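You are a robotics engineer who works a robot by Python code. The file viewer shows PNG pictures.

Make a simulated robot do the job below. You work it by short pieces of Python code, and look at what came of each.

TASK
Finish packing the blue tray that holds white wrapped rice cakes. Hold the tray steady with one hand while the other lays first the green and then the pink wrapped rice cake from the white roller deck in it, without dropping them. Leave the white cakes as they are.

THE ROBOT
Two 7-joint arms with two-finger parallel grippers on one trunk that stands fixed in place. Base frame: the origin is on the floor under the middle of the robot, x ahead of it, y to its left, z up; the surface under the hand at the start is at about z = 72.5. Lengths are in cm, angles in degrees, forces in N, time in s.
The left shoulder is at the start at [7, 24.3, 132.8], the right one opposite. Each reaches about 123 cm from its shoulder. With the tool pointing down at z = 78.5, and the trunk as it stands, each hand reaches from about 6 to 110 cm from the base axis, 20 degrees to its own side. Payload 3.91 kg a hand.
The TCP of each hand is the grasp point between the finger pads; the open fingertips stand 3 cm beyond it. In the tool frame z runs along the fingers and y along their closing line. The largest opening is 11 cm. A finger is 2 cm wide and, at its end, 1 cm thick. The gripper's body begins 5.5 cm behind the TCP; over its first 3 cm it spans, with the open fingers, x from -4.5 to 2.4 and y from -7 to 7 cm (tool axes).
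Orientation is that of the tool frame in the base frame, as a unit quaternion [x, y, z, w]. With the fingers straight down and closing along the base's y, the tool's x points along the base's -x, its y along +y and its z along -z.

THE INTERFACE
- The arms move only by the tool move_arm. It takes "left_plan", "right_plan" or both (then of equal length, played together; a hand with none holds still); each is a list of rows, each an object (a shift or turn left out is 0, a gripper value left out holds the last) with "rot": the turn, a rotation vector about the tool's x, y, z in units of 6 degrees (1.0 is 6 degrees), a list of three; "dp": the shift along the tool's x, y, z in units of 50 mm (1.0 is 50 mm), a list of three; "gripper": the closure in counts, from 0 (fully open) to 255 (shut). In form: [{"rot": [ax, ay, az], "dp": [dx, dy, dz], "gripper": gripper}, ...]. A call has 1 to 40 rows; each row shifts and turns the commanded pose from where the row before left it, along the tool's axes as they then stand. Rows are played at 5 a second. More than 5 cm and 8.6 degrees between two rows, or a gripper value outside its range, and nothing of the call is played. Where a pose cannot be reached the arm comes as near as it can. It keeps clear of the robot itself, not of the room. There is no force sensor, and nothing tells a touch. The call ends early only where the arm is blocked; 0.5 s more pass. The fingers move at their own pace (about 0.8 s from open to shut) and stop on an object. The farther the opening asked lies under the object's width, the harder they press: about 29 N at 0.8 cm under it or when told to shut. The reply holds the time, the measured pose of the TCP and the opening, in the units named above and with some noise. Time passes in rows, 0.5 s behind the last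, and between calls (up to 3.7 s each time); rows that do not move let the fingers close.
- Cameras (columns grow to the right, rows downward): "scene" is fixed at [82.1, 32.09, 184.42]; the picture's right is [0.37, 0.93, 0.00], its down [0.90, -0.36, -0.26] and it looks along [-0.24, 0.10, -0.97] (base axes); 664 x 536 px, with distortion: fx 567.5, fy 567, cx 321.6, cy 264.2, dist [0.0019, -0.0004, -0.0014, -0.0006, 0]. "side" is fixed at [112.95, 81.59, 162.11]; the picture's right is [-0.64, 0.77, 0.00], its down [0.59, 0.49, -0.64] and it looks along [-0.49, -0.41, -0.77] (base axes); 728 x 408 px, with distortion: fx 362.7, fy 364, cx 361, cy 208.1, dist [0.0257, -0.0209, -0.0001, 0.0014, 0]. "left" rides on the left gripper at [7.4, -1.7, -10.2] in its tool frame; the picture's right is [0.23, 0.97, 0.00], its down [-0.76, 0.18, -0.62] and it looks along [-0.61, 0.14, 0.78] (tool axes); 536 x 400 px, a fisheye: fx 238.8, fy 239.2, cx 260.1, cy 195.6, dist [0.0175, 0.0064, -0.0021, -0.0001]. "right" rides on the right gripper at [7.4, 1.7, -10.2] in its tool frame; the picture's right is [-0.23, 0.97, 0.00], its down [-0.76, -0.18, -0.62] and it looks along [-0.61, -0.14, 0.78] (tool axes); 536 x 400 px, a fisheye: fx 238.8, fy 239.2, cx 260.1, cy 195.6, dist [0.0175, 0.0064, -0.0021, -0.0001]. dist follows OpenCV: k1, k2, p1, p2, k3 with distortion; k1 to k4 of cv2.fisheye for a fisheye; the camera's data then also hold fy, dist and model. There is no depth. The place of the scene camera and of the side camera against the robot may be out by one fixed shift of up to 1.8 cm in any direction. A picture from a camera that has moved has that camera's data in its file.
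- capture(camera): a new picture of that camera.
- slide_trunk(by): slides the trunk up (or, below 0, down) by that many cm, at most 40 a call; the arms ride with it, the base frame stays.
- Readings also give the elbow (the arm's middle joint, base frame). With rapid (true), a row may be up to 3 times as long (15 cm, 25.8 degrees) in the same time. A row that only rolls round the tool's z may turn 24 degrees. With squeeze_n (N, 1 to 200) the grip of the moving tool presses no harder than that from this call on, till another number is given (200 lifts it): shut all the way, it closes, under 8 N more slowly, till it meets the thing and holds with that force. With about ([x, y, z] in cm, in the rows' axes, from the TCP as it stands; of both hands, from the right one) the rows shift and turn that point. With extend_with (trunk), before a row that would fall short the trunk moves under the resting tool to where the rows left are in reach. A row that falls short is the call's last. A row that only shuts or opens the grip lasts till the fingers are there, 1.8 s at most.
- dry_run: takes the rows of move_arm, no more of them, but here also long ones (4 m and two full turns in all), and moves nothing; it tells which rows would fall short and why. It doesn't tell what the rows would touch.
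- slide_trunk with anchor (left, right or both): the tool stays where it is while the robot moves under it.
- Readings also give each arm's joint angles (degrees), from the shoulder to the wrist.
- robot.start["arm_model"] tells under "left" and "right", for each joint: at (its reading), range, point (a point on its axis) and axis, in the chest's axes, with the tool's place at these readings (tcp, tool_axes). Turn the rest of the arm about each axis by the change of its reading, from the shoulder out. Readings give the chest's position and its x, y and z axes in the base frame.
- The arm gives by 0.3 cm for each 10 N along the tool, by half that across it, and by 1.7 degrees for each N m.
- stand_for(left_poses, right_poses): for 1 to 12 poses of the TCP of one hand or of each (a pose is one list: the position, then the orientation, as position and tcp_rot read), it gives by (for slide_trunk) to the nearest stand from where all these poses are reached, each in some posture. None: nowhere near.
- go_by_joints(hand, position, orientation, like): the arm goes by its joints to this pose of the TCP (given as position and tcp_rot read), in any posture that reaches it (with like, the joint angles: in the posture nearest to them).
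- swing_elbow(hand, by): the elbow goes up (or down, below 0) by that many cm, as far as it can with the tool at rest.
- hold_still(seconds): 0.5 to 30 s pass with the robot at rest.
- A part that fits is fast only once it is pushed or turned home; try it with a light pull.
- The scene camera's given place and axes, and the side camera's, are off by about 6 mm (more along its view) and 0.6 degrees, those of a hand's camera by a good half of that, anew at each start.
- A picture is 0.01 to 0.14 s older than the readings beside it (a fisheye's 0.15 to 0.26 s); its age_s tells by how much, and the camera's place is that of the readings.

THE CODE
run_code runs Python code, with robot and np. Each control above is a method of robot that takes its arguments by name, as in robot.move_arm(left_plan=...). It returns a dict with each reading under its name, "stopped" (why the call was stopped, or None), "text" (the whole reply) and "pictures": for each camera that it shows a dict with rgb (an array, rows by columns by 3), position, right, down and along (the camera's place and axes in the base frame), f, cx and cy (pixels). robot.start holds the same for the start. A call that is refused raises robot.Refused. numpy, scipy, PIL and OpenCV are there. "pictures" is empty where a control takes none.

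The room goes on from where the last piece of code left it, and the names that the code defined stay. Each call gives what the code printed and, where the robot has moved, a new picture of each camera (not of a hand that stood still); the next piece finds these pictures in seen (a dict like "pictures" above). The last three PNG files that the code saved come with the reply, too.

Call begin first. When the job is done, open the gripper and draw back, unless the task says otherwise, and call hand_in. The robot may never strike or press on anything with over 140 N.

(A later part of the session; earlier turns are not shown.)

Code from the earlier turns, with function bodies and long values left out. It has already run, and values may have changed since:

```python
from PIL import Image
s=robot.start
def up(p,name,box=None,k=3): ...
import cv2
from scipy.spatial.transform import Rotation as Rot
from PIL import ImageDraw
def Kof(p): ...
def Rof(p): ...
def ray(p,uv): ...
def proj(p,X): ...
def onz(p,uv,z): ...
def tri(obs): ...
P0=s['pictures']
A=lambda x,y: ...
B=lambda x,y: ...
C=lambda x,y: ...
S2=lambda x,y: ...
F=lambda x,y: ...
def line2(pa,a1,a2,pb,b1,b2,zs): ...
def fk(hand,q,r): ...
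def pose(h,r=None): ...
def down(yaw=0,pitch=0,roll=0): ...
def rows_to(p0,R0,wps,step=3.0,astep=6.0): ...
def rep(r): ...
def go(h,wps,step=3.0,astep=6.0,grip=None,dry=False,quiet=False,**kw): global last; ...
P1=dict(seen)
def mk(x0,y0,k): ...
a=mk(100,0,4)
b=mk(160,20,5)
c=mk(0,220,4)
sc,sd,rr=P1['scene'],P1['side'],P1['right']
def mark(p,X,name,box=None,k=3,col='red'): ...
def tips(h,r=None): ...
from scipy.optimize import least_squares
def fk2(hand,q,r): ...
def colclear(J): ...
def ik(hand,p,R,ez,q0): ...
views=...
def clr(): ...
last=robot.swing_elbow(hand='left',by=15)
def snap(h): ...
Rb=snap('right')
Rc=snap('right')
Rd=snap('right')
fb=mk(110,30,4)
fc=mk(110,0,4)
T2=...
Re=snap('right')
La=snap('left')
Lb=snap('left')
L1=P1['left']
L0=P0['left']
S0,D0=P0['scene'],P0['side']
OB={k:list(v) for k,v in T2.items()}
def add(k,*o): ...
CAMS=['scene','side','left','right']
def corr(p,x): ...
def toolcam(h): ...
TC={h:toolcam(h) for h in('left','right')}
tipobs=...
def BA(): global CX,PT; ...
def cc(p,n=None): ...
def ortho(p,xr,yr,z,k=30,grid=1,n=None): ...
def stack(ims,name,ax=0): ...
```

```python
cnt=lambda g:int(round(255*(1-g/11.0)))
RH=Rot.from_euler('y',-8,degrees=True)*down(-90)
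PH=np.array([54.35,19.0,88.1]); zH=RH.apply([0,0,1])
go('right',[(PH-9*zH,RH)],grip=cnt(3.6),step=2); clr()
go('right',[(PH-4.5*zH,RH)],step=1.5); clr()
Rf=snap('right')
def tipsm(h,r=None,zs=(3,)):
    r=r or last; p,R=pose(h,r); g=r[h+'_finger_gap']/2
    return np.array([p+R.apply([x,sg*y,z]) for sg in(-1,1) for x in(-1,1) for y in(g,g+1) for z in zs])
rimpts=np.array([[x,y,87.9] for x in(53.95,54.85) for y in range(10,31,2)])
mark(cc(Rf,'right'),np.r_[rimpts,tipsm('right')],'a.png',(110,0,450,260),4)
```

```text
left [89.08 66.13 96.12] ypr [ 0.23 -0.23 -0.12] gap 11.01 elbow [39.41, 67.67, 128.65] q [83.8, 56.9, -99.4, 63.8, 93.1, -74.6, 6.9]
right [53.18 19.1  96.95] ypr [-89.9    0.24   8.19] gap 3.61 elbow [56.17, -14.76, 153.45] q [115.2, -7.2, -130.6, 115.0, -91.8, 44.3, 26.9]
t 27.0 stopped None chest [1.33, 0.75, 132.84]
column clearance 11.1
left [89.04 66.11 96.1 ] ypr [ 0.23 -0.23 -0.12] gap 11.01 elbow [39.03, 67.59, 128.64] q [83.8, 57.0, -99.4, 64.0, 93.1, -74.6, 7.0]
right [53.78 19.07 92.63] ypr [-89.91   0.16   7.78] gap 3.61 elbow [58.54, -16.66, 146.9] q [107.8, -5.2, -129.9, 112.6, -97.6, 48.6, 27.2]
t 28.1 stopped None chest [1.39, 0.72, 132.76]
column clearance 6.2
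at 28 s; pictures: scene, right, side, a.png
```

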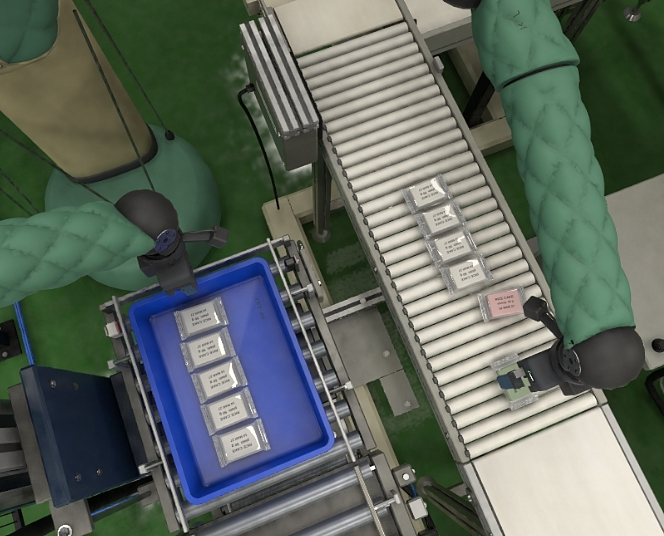

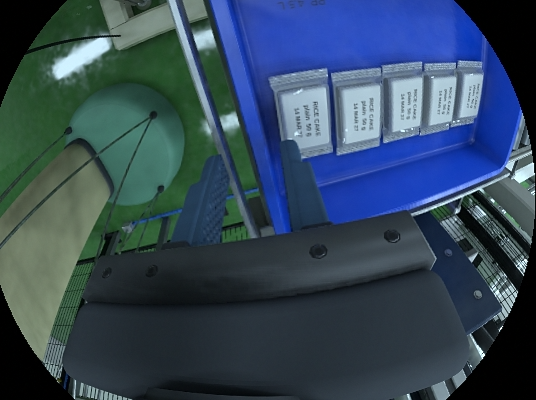

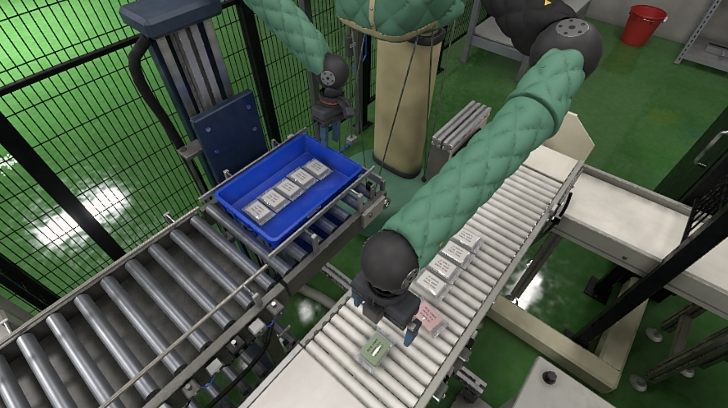

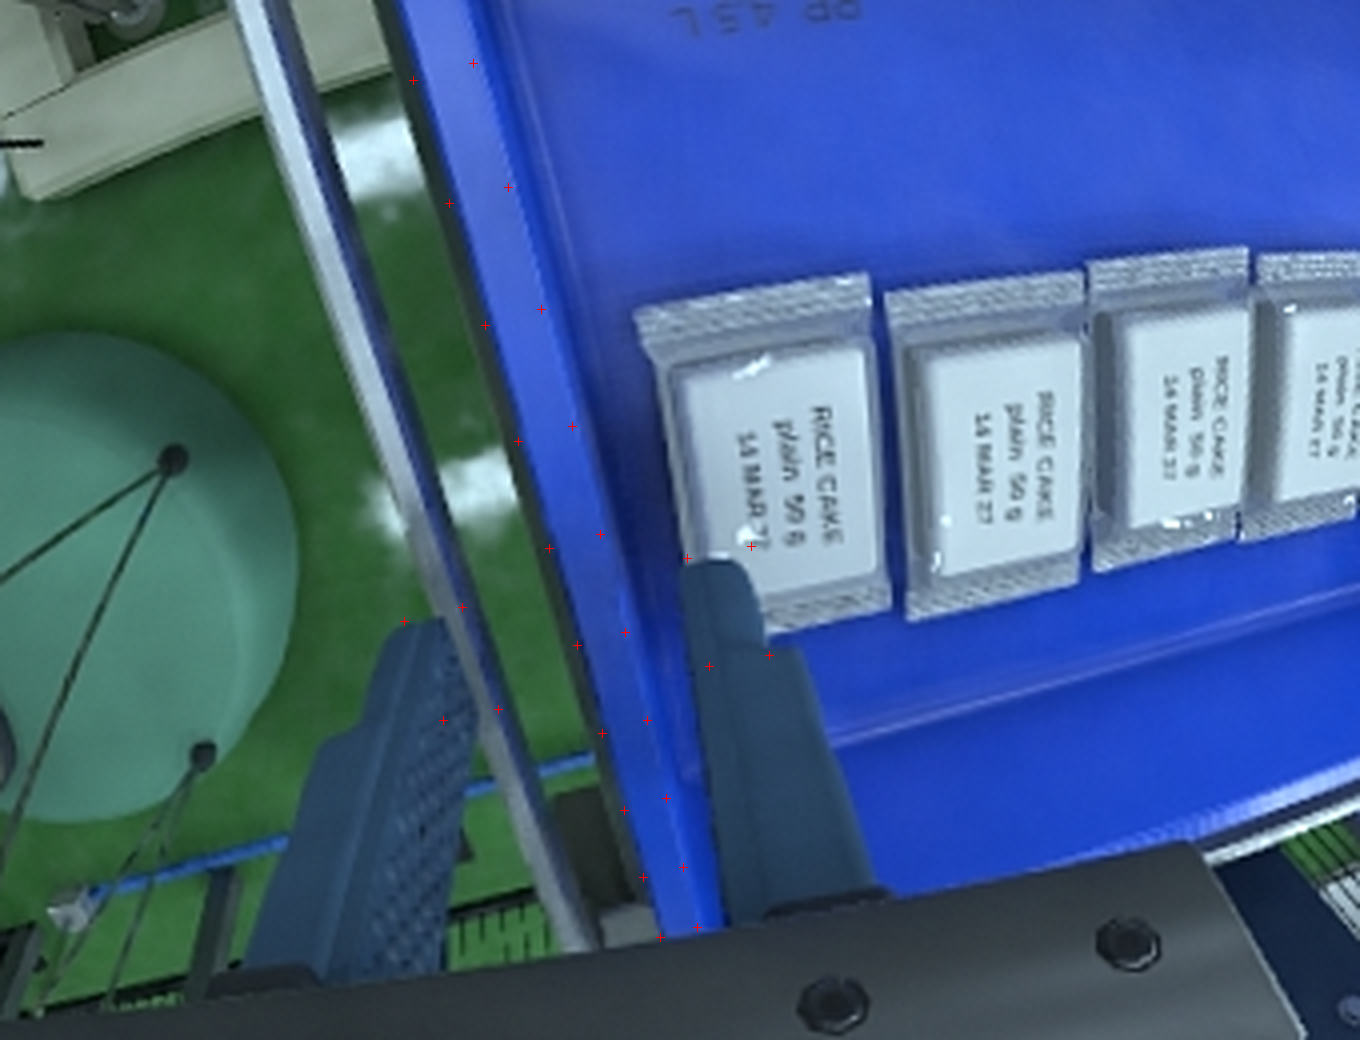

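```python
last=robot.swing_elbow(hand='right',by=12); rep(last); clr(); print(last['text'][-400:])
```

```text
left [88.94 66.14 96.08] ypr [ 0.23 -0.23 -0.12] gap 11.01 elbow [39.34, 67.37, 128.75] q [83.8, 56.8, -99.4, 63.9, 93.1, -74.7, 7.1]
right [53.6  19.18 92.65] ypr [-89.92  -0.01   7.95] gap 3.61 elbow [50.8, -3.43, 157.13] q [122.8, -20.6, -142.8, 112.6, -84.5, 25.6, 27.9]
t 29.5 stopped None chest [1.19, 1.01, 132.83]
column clearance 16.4
 [39.34, 67.37, 128.75]
right_position: [53.6, 19.18, 92.65]
right_tcp_rot: [0.705, 0.706, 0.049, 0.049]
right_finger_gap: 3.61
right_joint angles: [122.8, -20.6, -142.8, 112.6, -84.5, 25.6, 27.9]
right_elbow: [50.8, -3.43, 157.13]
trunk travel left (down, up): [-77.3, 16.7]
chest position: [1.19, 1.01, 132.83]
chest axes: [[1.0, -0.0002, -0.0088], [0.0001, 1.0, -0.0072], [0.0088, 0.0072, 0.9999]]
at 29 s; pictures: scene, side
```

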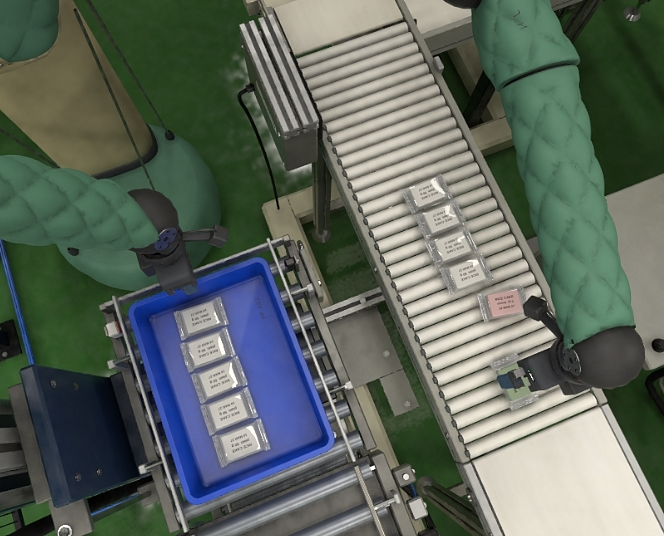

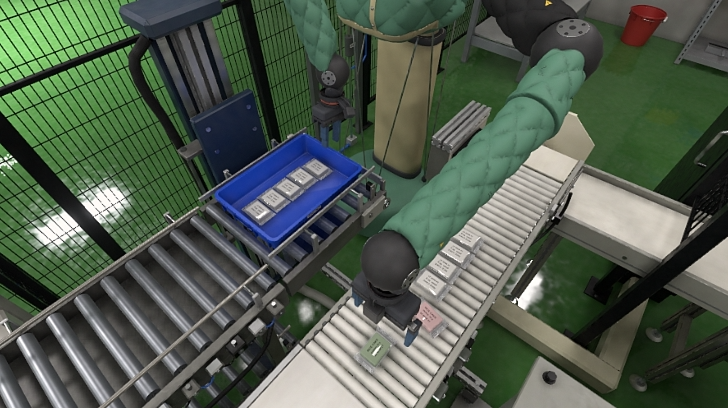

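```python
PH=np.array([54.45,19.1,88.1])
def cl(): return colclear(fk2('right',last['right_joint angles'],last)[0])
go('right',[(PH-2.3*zH,RH)],step=2.5); clr()
if cl()<12:
    last=robot.swing_elbow(hand='right',by=8); rep(last); clr()
go('right',[(PH,RH)],step=2.5); clr()
Rg=snap('right')
mark(cc(Rg,'right'),np.r_[rimpts,tipsm('right')],'a.png',(110,0,450,260),4)
```

```text
left [88.96 66.11 96.09] ypr [ 0.23 -0.23 -0.12] gap 11.01 elbow [39.31, 67.74, 128.8] q [83.9, 57.0, -99.4, 64.1, 93.0, -74.7, 7.1]
right [54.35 18.99 90.45] ypr [-90.01  -0.16   7.79] gap 3.61 elbow [52.37, -4.18, 154.48] q [119.1, -19.4, -142.9, 111.1, -88.4, 27.9, 29.5]
t 30.2 stopped None chest [1.25, 0.8, 132.73]
column clearance 14.2
left [88.95 66.09 96.11] ypr [ 0.23 -0.23 -0.12] gap 11.01 elbow [39.51, 67.58, 128.8] q [83.8, 57.0, -99.4, 64.1, 93.0, -74.6, 7.1]
right [54.44 19.06 87.98] ypr [-90.01  -0.08   7.87] gap 3.61 elbow [54.27, -5.58, 151.22] q [114.5, -17.8, -142.5, 109.5, -92.9, 31.0, 31.3]
t 31.1 stopped None chest [1.48, 0.89, 132.76]
column clearance 11.7
at 31 s; pictures: scene, right, side, a.png
```

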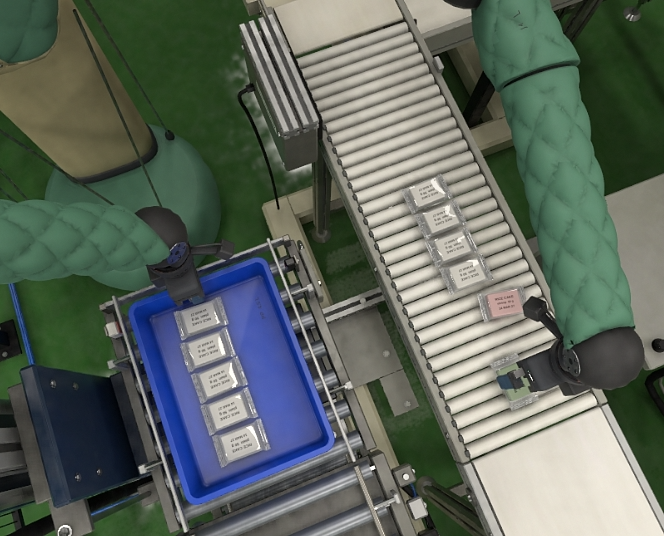

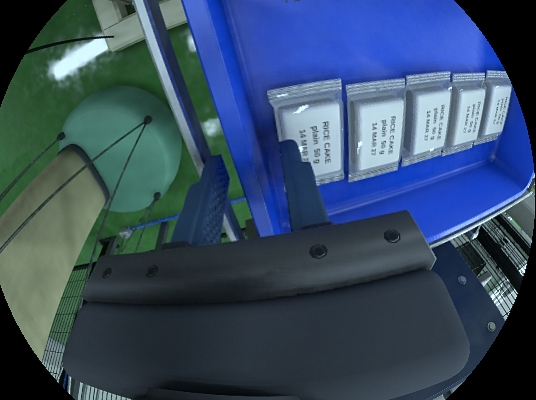

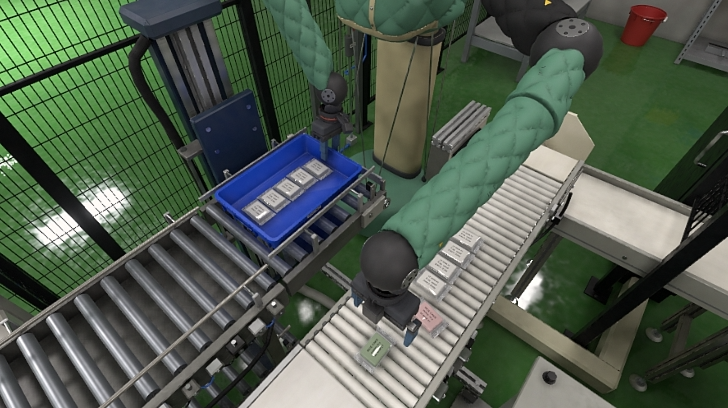

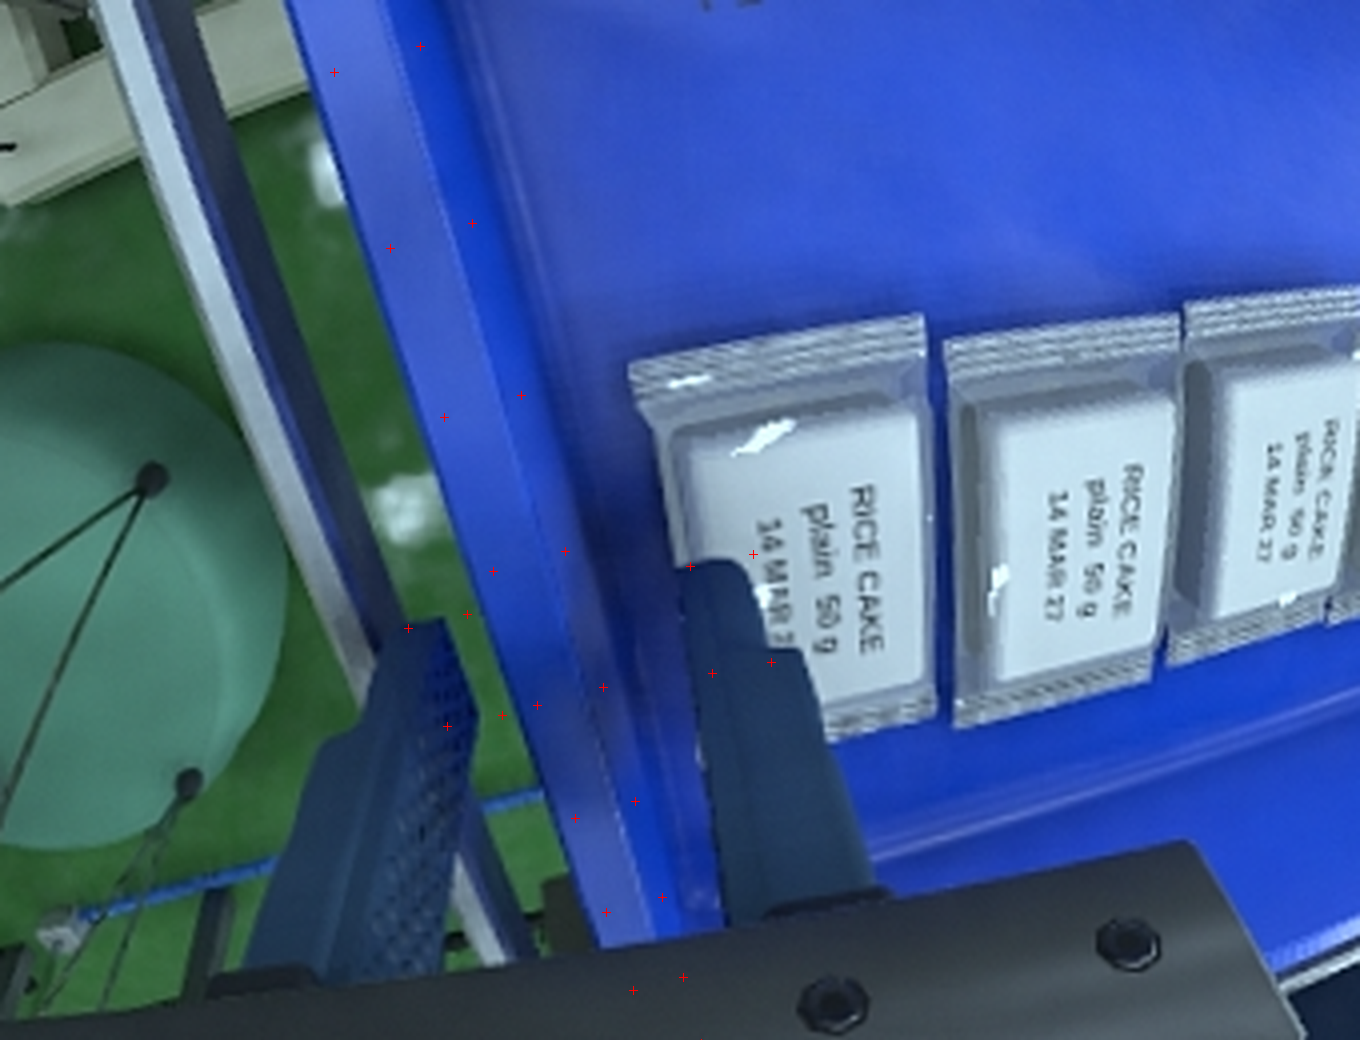

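```python
last=robot.move_arm(right_plan=[{'gripper':cnt(2.0)}],squeeze_n=22); rep(last); clr()
last=robot.move_arm(right_plan=[{'gripper':255}],squeeze_n=22); rep(last); clr()
Rh=snap('right'); Sh=robot.capture(camera='scene')['pictures']['scene']
up(Rh,'a.png',(110,0,450,260),4)
stack([ortho(p,(50,92),(4,37),87.9,20,n='scene') for p in(sc,Sh)],'b.png',1)
```

```text
left [89.05 66.08 96.09] ypr [ 0.23 -0.23 -0.12] gap 11.01 elbow [39.41, 67.49, 128.89] q [83.8, 56.9, -99.4, 63.9, 93.1, -74.6, 7.1]
right [54.39 19.05 88.02] ypr [-89.9    0.32   7.95] gap 2.01 elbow [54.27, -5.58, 151.22] q [114.6, -17.8, -142.5, 109.7, -93.6, 30.7, 32.0]
t 32.0 stopped None chest [1.36, 0.77, 132.76]
column clearance 11.7
left [89.07 66.07 96.07] ypr [ 0.23 -0.23 -0.12] gap 11.01 elbow [39.41, 67.49, 128.89] q [83.8, 56.9, -99.4, 63.9, 93.1, -74.6, 7.1]
right [54.35 18.96 87.94] ypr [-90.01  -0.08   7.37] gap 1.22 elbow [54.79, -5.95, 151.13] q [114.2, -17.5, -142.3, 109.4, -92.1, 31.1, 30.3]
t 32.7 stopped None chest [1.4, 0.75, 132.76]
column clearance 11.4
at 33 s; pictures: scene, right, side, a.png, b.png
```

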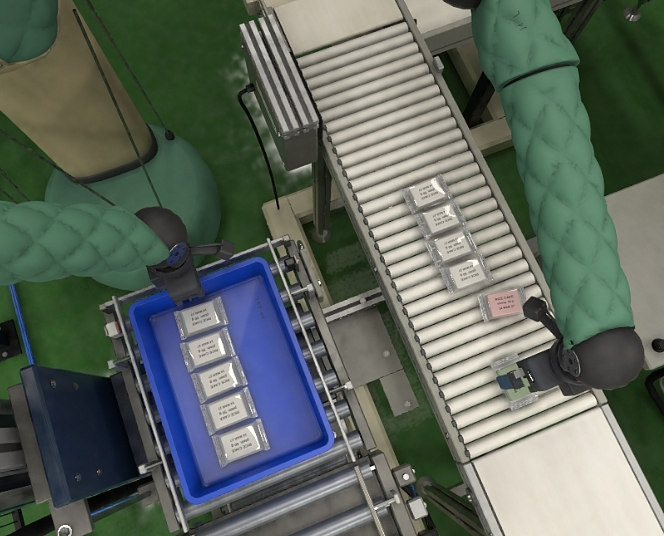

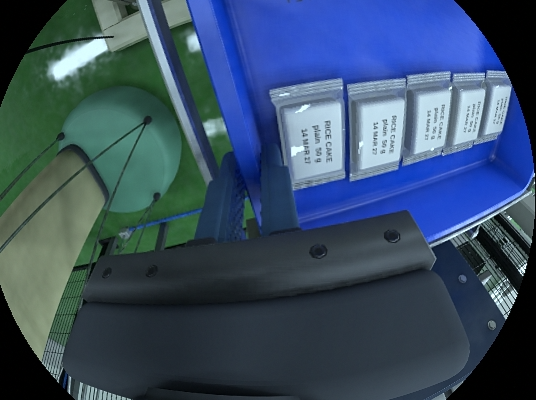

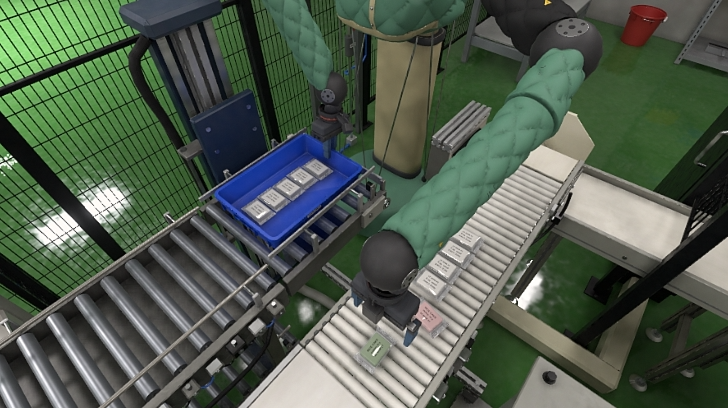

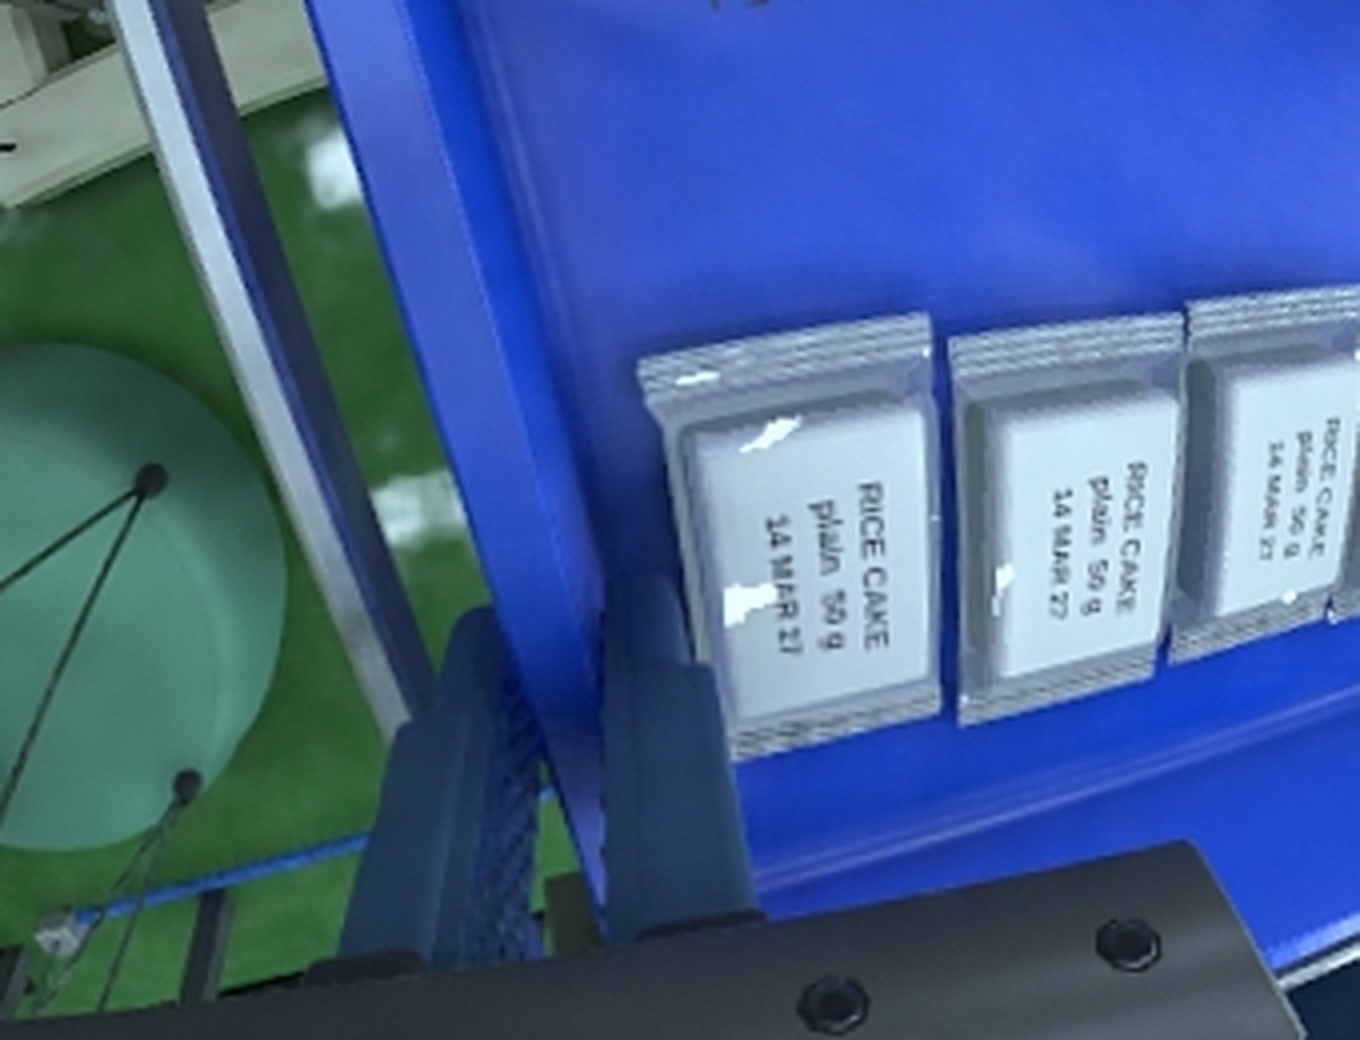

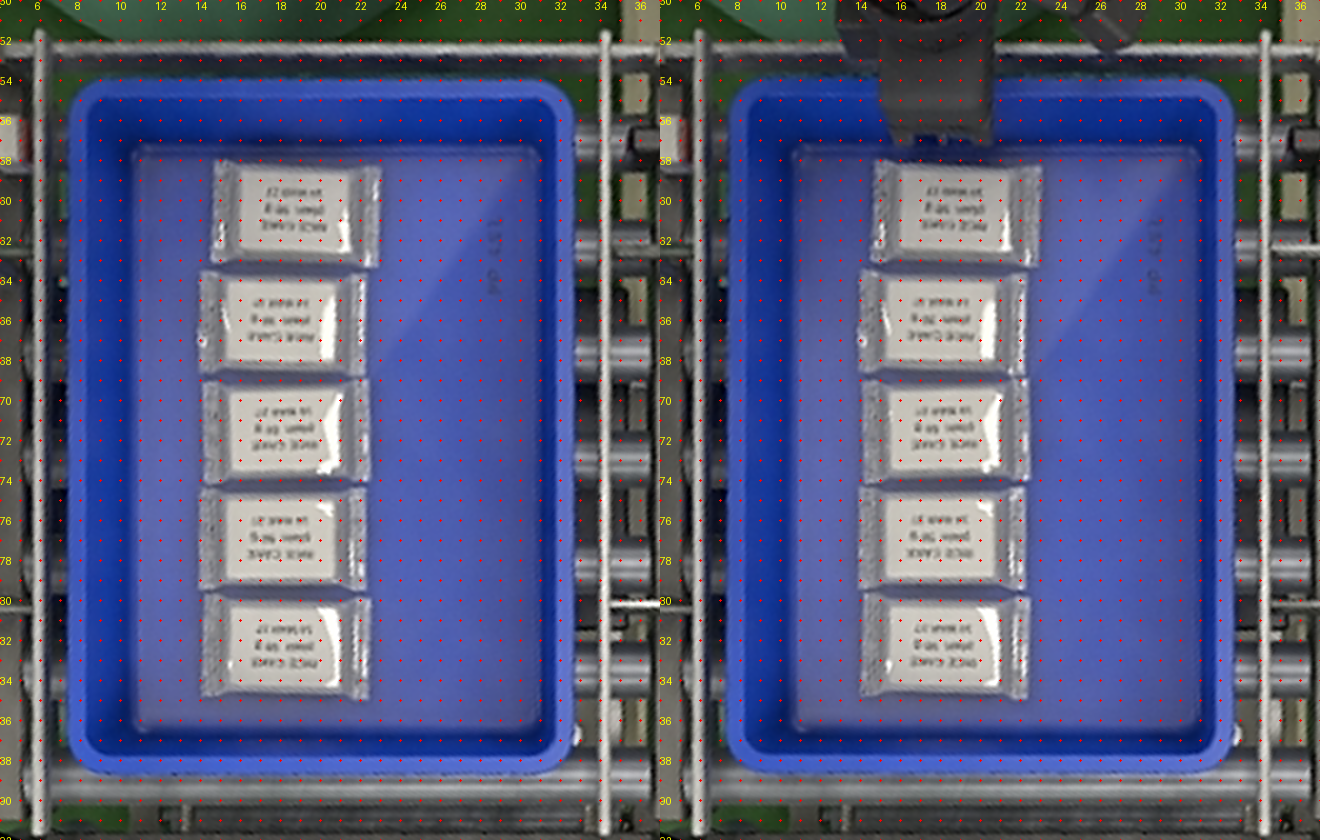

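```python
G=np.array([90.35,65.75])
go('left',[((*G,88),down())],grip=cnt(7.2),step=2); clr()
Lc=snap('left')
gp=np.array([PT[k] for k in('g n-','g n+','g f-','g f+','g text')])
mark(cc(Lc,'left'),np.r_[gp,tipsm('left')],'a.png',(110,0,450,260),4)
stack([ortho(p,(83,98),(58,74),82.0,36,n='left') for p in(Lb,Lc)],'b.png',1)
```

```text
left [90.21 65.86 88.08] ypr [-0.34 -0.   -0.34] gap 7.2 elbow [41.65, 64.98, 125.0] q [77.9, 52.5, -99.0, 56.7, 94.0, -69.8, 3.7]
right [54.37 18.96 87.99] ypr [-90.01  -0.08   7.37] gap 1.23 elbow [54.44, -5.8, 151.28] q [114.2, -17.5, -142.4, 109.3, -92.0, 31.1, 30.2]
t 34.2 stopped None chest [1.4, 0.74, 132.97]
column clearance 11.5
at 34 s; pictures: scene, left, side, a.png, b.png
```

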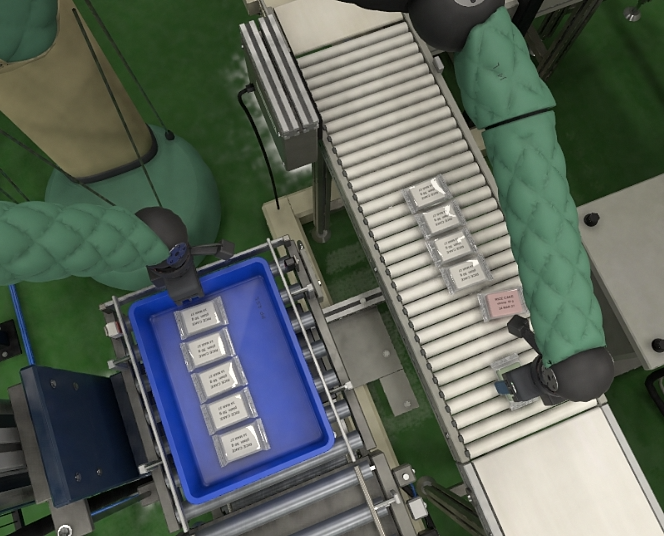

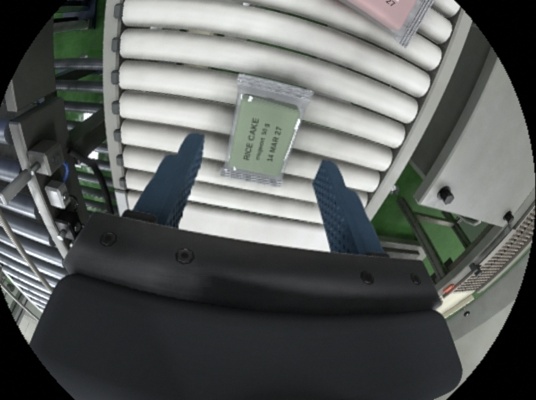

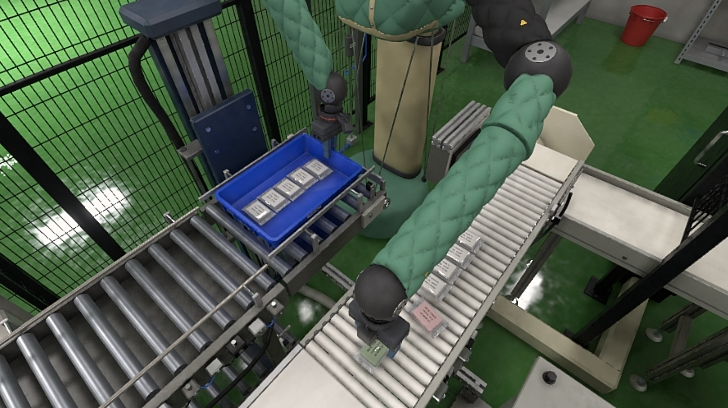

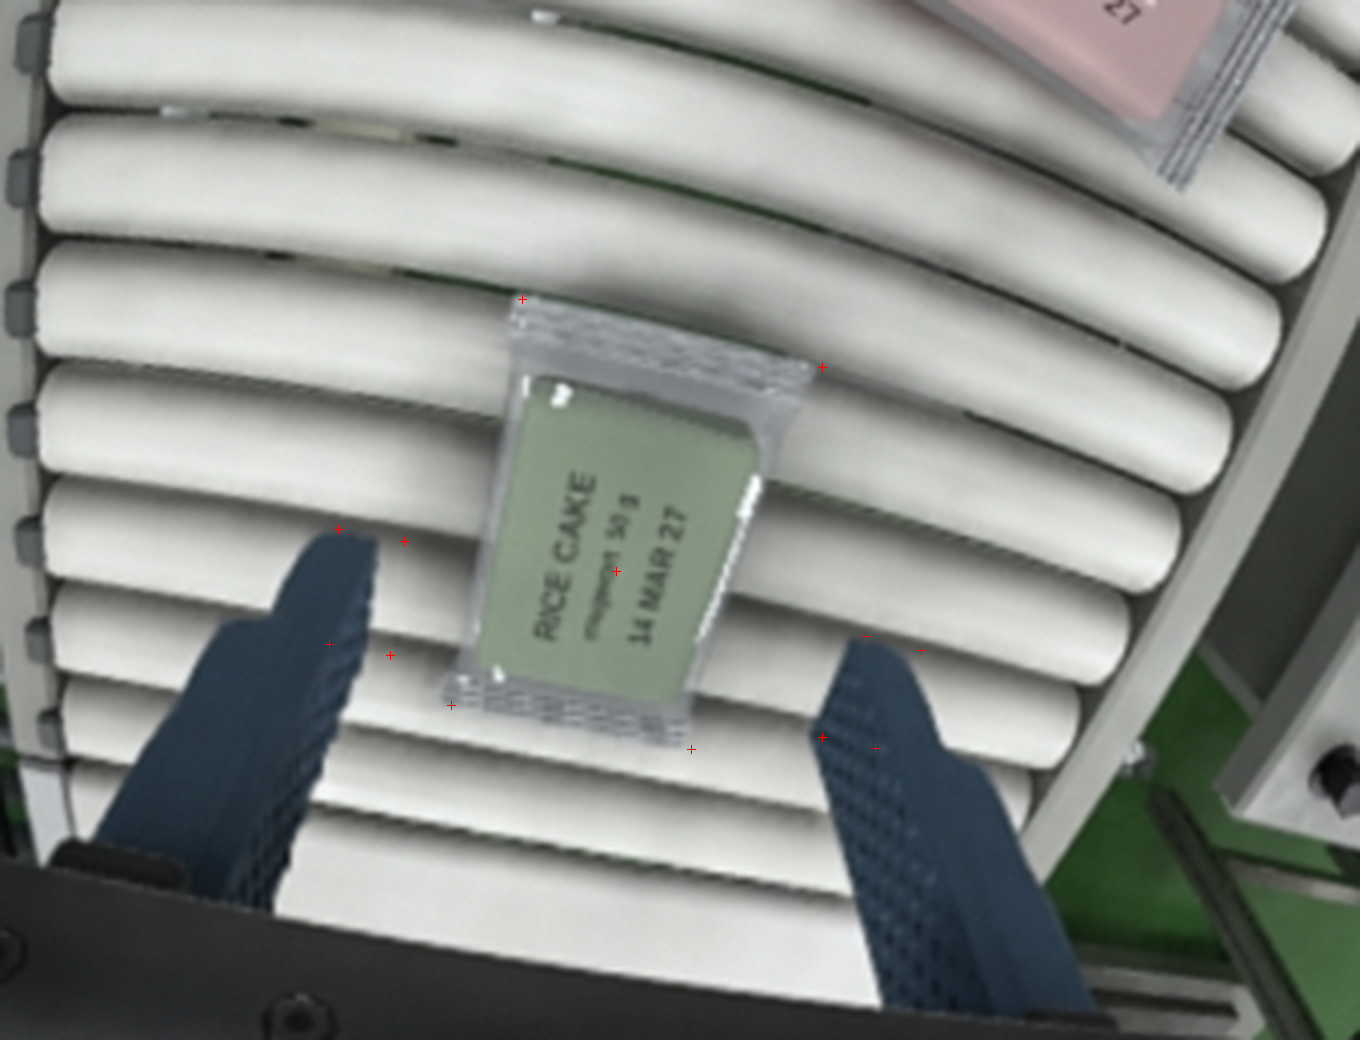

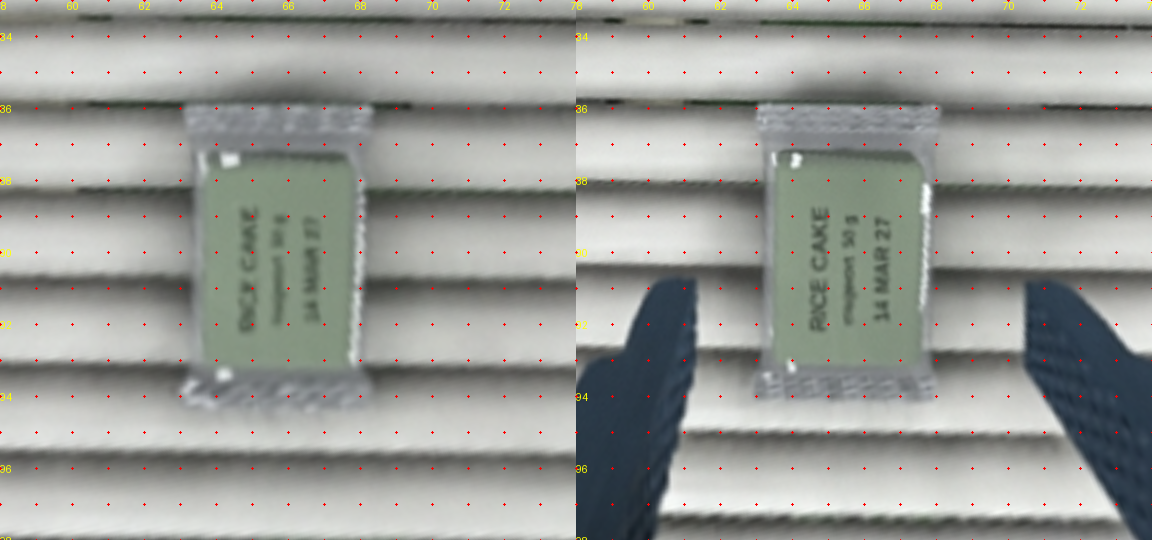

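```python
go('left',[((90.4,65.68,83.7),down())],step=1.2)
Ld=snap('left')
last=robot.move_arm(left_plan=[{'gripper':255},{},{}],squeeze_n=10); rep(last)
Le=snap('left')
up(Ld,'a.png',(110,0,450,260),3);up(Le,'b.png',(110,0,450,260),3)
```

```text
left [90.33 65.75 84.95] ypr [ 0.   -0.23 -1.03] gap 7.18 elbow [43.03, 63.66, 123.11] q [74.7, 50.4, -97.5, 52.7, 94.7, -67.9, 1.9]
right [54.11 18.92 88.18] ypr [-89.76  -0.1    7.38] gap 1.24 elbow [54.61, -5.71, 150.78] q [113.9, -17.6, -142.5, 109.1, -91.8, 31.2, 29.8]
t 35.2 stopped None chest [0.84, 0.57, 133.14]
left [90.61 65.42 85.08] ypr [ 0.34 -0.34 -0.12] gap 0.0 elbow [42.91, 63.41, 122.95] q [75.5, 50.0, -99.1, 52.5, 94.9, -67.6, 2.6]
right [54.3  18.92 87.98] ypr [-89.93  -0.17   7.3 ] gap 1.23 elbow [54.66, -5.61, 150.75] q [113.8, -17.5, -142.3, 108.8, -91.1, 31.4, 29.1]
t 40.8 stopped None chest [0.94, 0.42, 132.92]
at 41 s; pictures: scene, left, side, a.png, b.png
```

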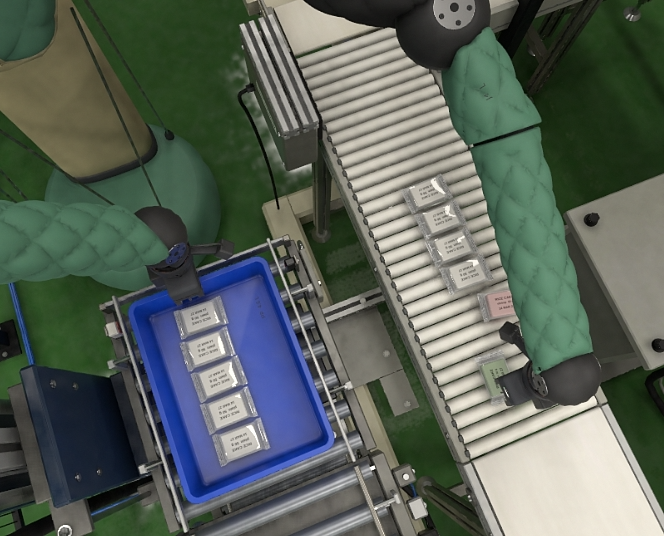

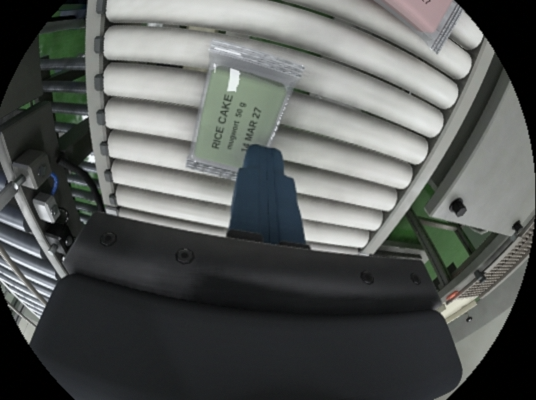

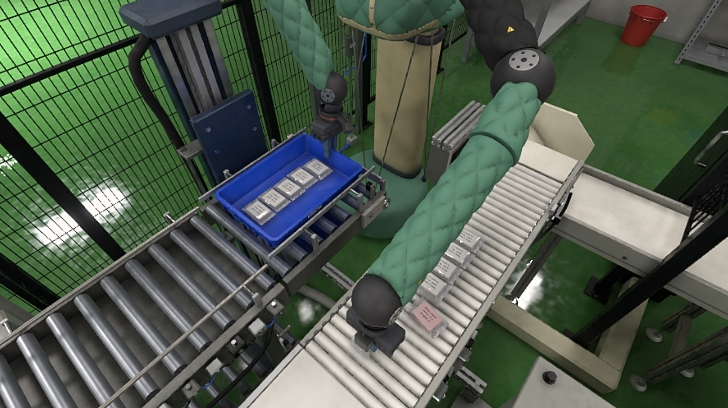

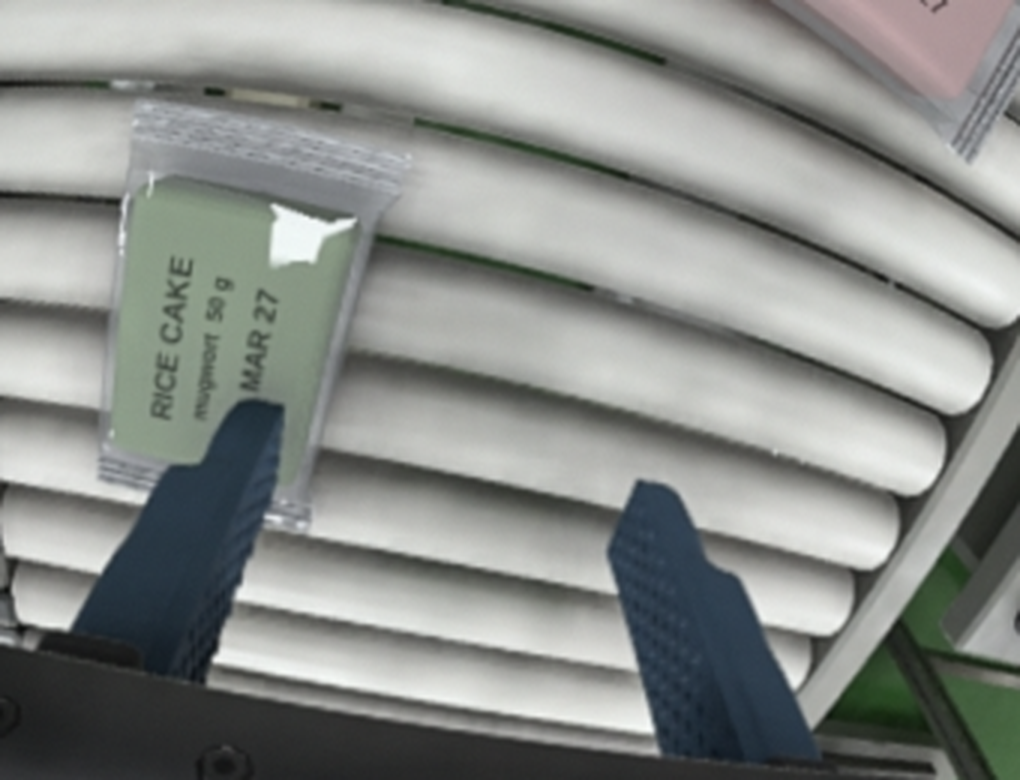

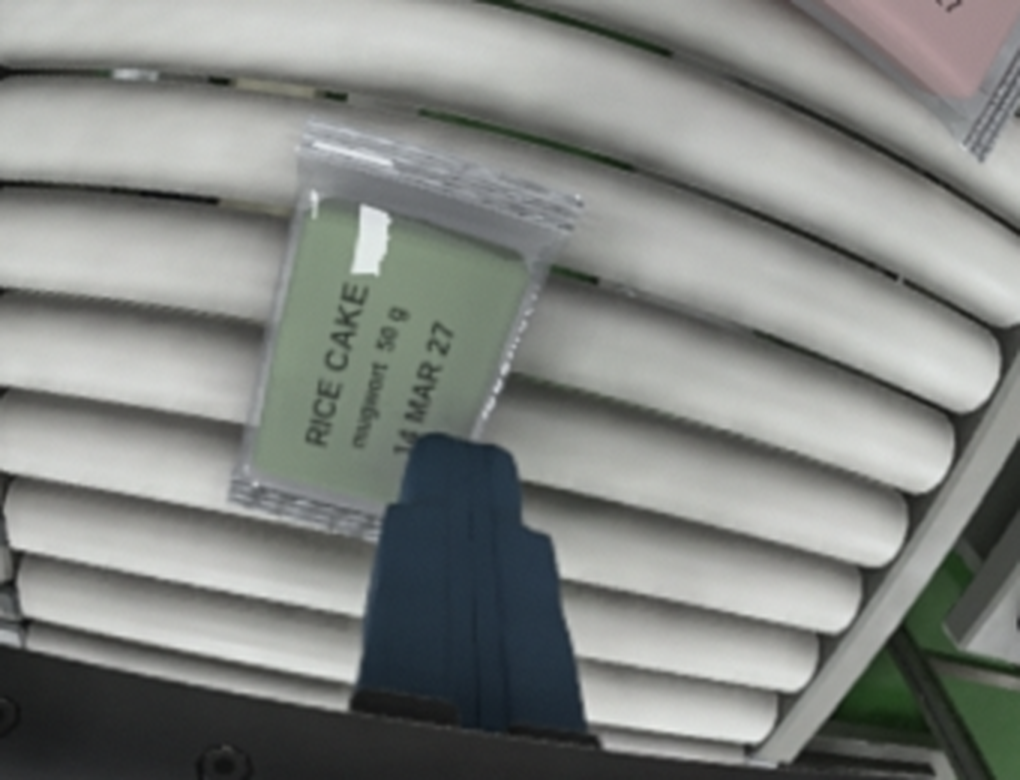

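```python
p,R=pose('left')
go('left',[(p+[0,0,7],R)],step=2)
Lf=snap('left')
last=robot.move_arm(left_plan=[{'gripper':cnt(8.5)}]); rep(last)
last=robot.hold_still(seconds=1.5)
Lg=snap('left')
stack([ortho(p,(83,98),(54,74),82.0,30,n='left') for p in(Ld,Le)],'a.png',1)
stack([ortho(p,(83,98),(54,74),82.0,30,n='left') for p in(Lf,Lg)],'b.png',1)
print(last['text'])
```

```text
left [90.61 65.59 90.7 ] ypr [ 0.34 -0.23  0.34] gap 0.0 elbow [41.57, 65.42, 126.23] q [79.7, 53.2, -99.1, 58.5, 93.1, -71.3, 5.7]
right [54.29 19.04 88.09] ypr [-89.76  -0.1    7.38] gap 1.23 elbow [54.61, -5.86, 151.2] q [114.1, -17.5, -142.3, 109.3, -92.0, 31.2, 30.0]
t 42.1 stopped None chest [1.32, 0.74, 132.98]
left [90.64 65.61 90.69] ypr [ 0.23 -0.11  0.11] gap 8.49 elbow [41.91, 65.28, 126.02] q [79.6, 53.1, -99.0, 58.2, 93.3, -71.5, 5.4]
right [54.29 19.04 88.09] ypr [-89.76  -0.1    7.38] gap 1.23 elbow [54.61, -5.86, 151.2] q [114.1, -17.5, -142.3, 109.3, -92.0, 31.2, 30.0]
t 43.0 stopped None chest [1.34, 0.74, 132.98]
clock: 44.5
left_position: [90.64, 65.61, 90.67]
left_tcp_rot: [-0.002, 1.0, 0.001, 0.001]
left_finger_gap: 8.49
left_joint angles: [79.6, 53.1, -99.0, 58.2, 93.3, -71.5, 5.4]
left_elbow: [41.91, 65.28, 126.02]
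right_position: [54.29, 19.05, 88.09]
right_tcp_rot: [0.704, 0.707, 0.045, 0.046]
right_finger_gap: 1.23
right_joint angles: [114.1, -17.5, -142.3, 109.3, -92.0, 31.2, 30.0]
right_elbow: [54.61, -5.86, 151.2]
trunk travel left (down, up): [-77.3, 16.7]
chest position: [1.33, 0.74, 132.98]
chest axes: [[0.9999, -0.0001, -0.0101], [0.0, 1.0, -0.0059], [0.0101, 0.0059, 0.9999]]
at 45 s; pictures: scene, left, side, a.png, b.png
```

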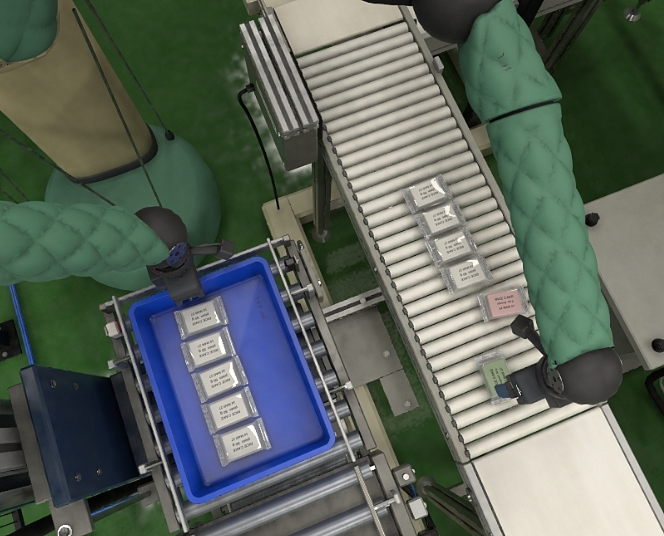

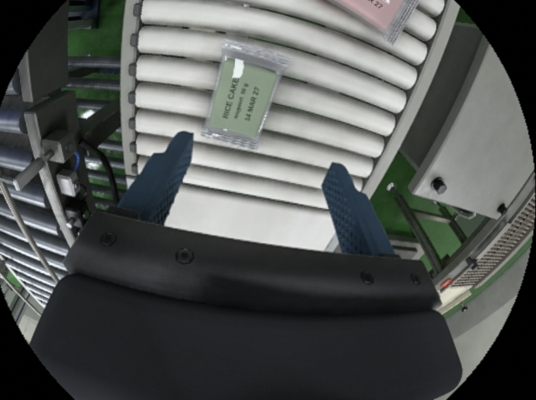

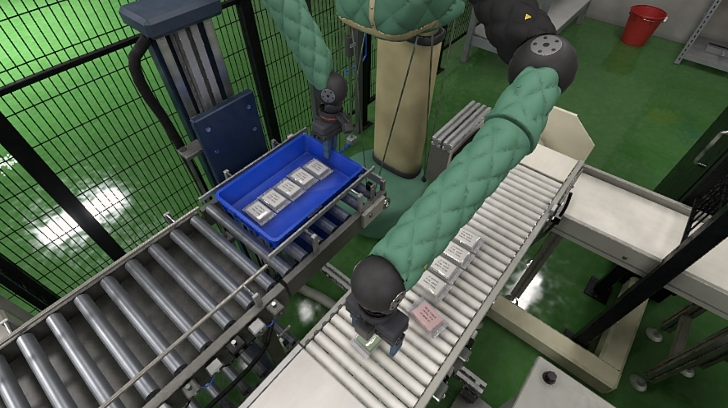

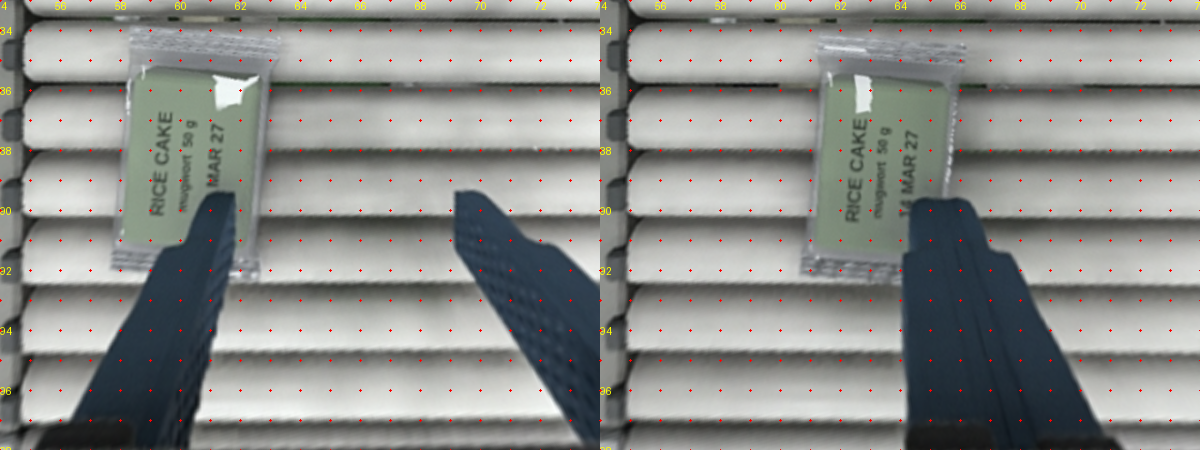

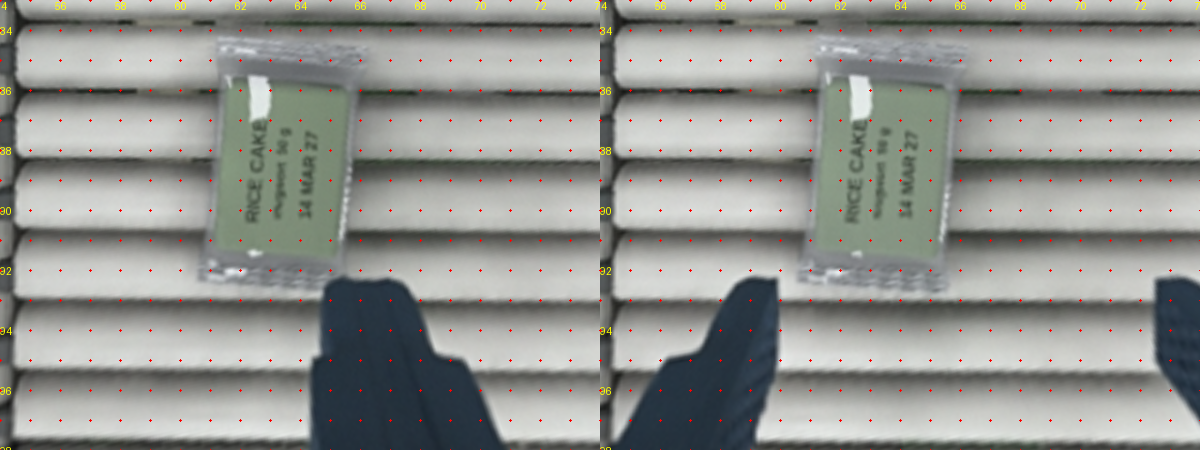

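```python
def find(p,col,c0,z,n='left',w=8,k=20):
    q=cc(p,n); xs=np.arange(c0[0]-w,c0[0]+w,1/k); ys=np.arange(c0[1]-w,c0[1]+w,1/k)
    Yg,Xg=np.meshgrid(ys,xs); uv=proj(q,np.c_[Xg.ravel(),Yg.ravel(),np.full(Xg.size,z)]).astype(np.float32)
    im=cv2.remap(p['rgb'],uv[:,0].reshape(Xg.shape),uv[:,1].reshape(Xg.shape),cv2.INTER_LINEAR).astype(int)
    r_,g_,b_=im[...,0],im[...,1],im[...,2]
    m=((g_-b_>14)&(g_-r_>8)&(g_>105)) if col=='g' else ((r_-g_>18)&(r_>130))
    m=cv2.morphologyEx(m.astype(np.uint8),cv2.MORPH_OPEN,np.ones((5,5),np.uint8))
    cs,_=cv2.findContours(m,cv2.RETR_EXTERNAL,cv2.CHAIN_APPROX_NONE); cn=max(cs,key=cv2.contourArea)
    bx=cv2.boxPoints(cv2.minAreaRect(cn)); W=np.c_[xs[0]+bx[:,1]/k,ys[0]+bx[:,0]/k]
    e1,e2=W[1]-W[0],W[2]-W[1]
    if np.linalg.norm(e1)<np.linalg.norm(e2): e1,e2=e2,e1
    ang=(np.degrees(np.arctan2(e1[1],e1[0]))+90)%180-90
    return W.mean(0),round(float(ang),1),round(float(np.linalg.norm(e1)),2),round(float(np.linalg.norm(e2)),2)
print(find(Lg,'g',(88.7,63.5),82.0))
go('left',[((88.65,63.45,86.3),down(-4.5))],step=1.5)
last=robot.hold_still(seconds=0.6)
Lh=snap('left'); print(find(Lh,'g',(88.7,63.5),82.0))
stack([ortho(p,(82,97),(55,72),82.0,34,n='left') for p in(Lg,Lh)],'b.png',1)
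```

```text
(array([88.64, 63.36]), -4.7, 5.49, 3.99)
left [88.55 63.33 86.2 ] ypr [-4.47  0.11 -0.12] gap 8.49 elbow [40.68, 65.35, 124.19] q [76.4, 53.8, -98.6, 61.6, 91.8, -68.6, 3.7]
right [54.29 19.05 88.09] ypr [-89.76  -0.1    7.38] gap 1.23 elbow [54.61, -5.86, 151.2] q [114.1, -17.5, -142.3, 109.3, -92.0, 31.2, 30.0]
t 45.8 stopped None chest [1.31, 0.75, 132.99]
(array([88.51, 63.22]), -4.7, 5.39, 3.88)
at 46 s; pictures: scene, left, side, b.png
```

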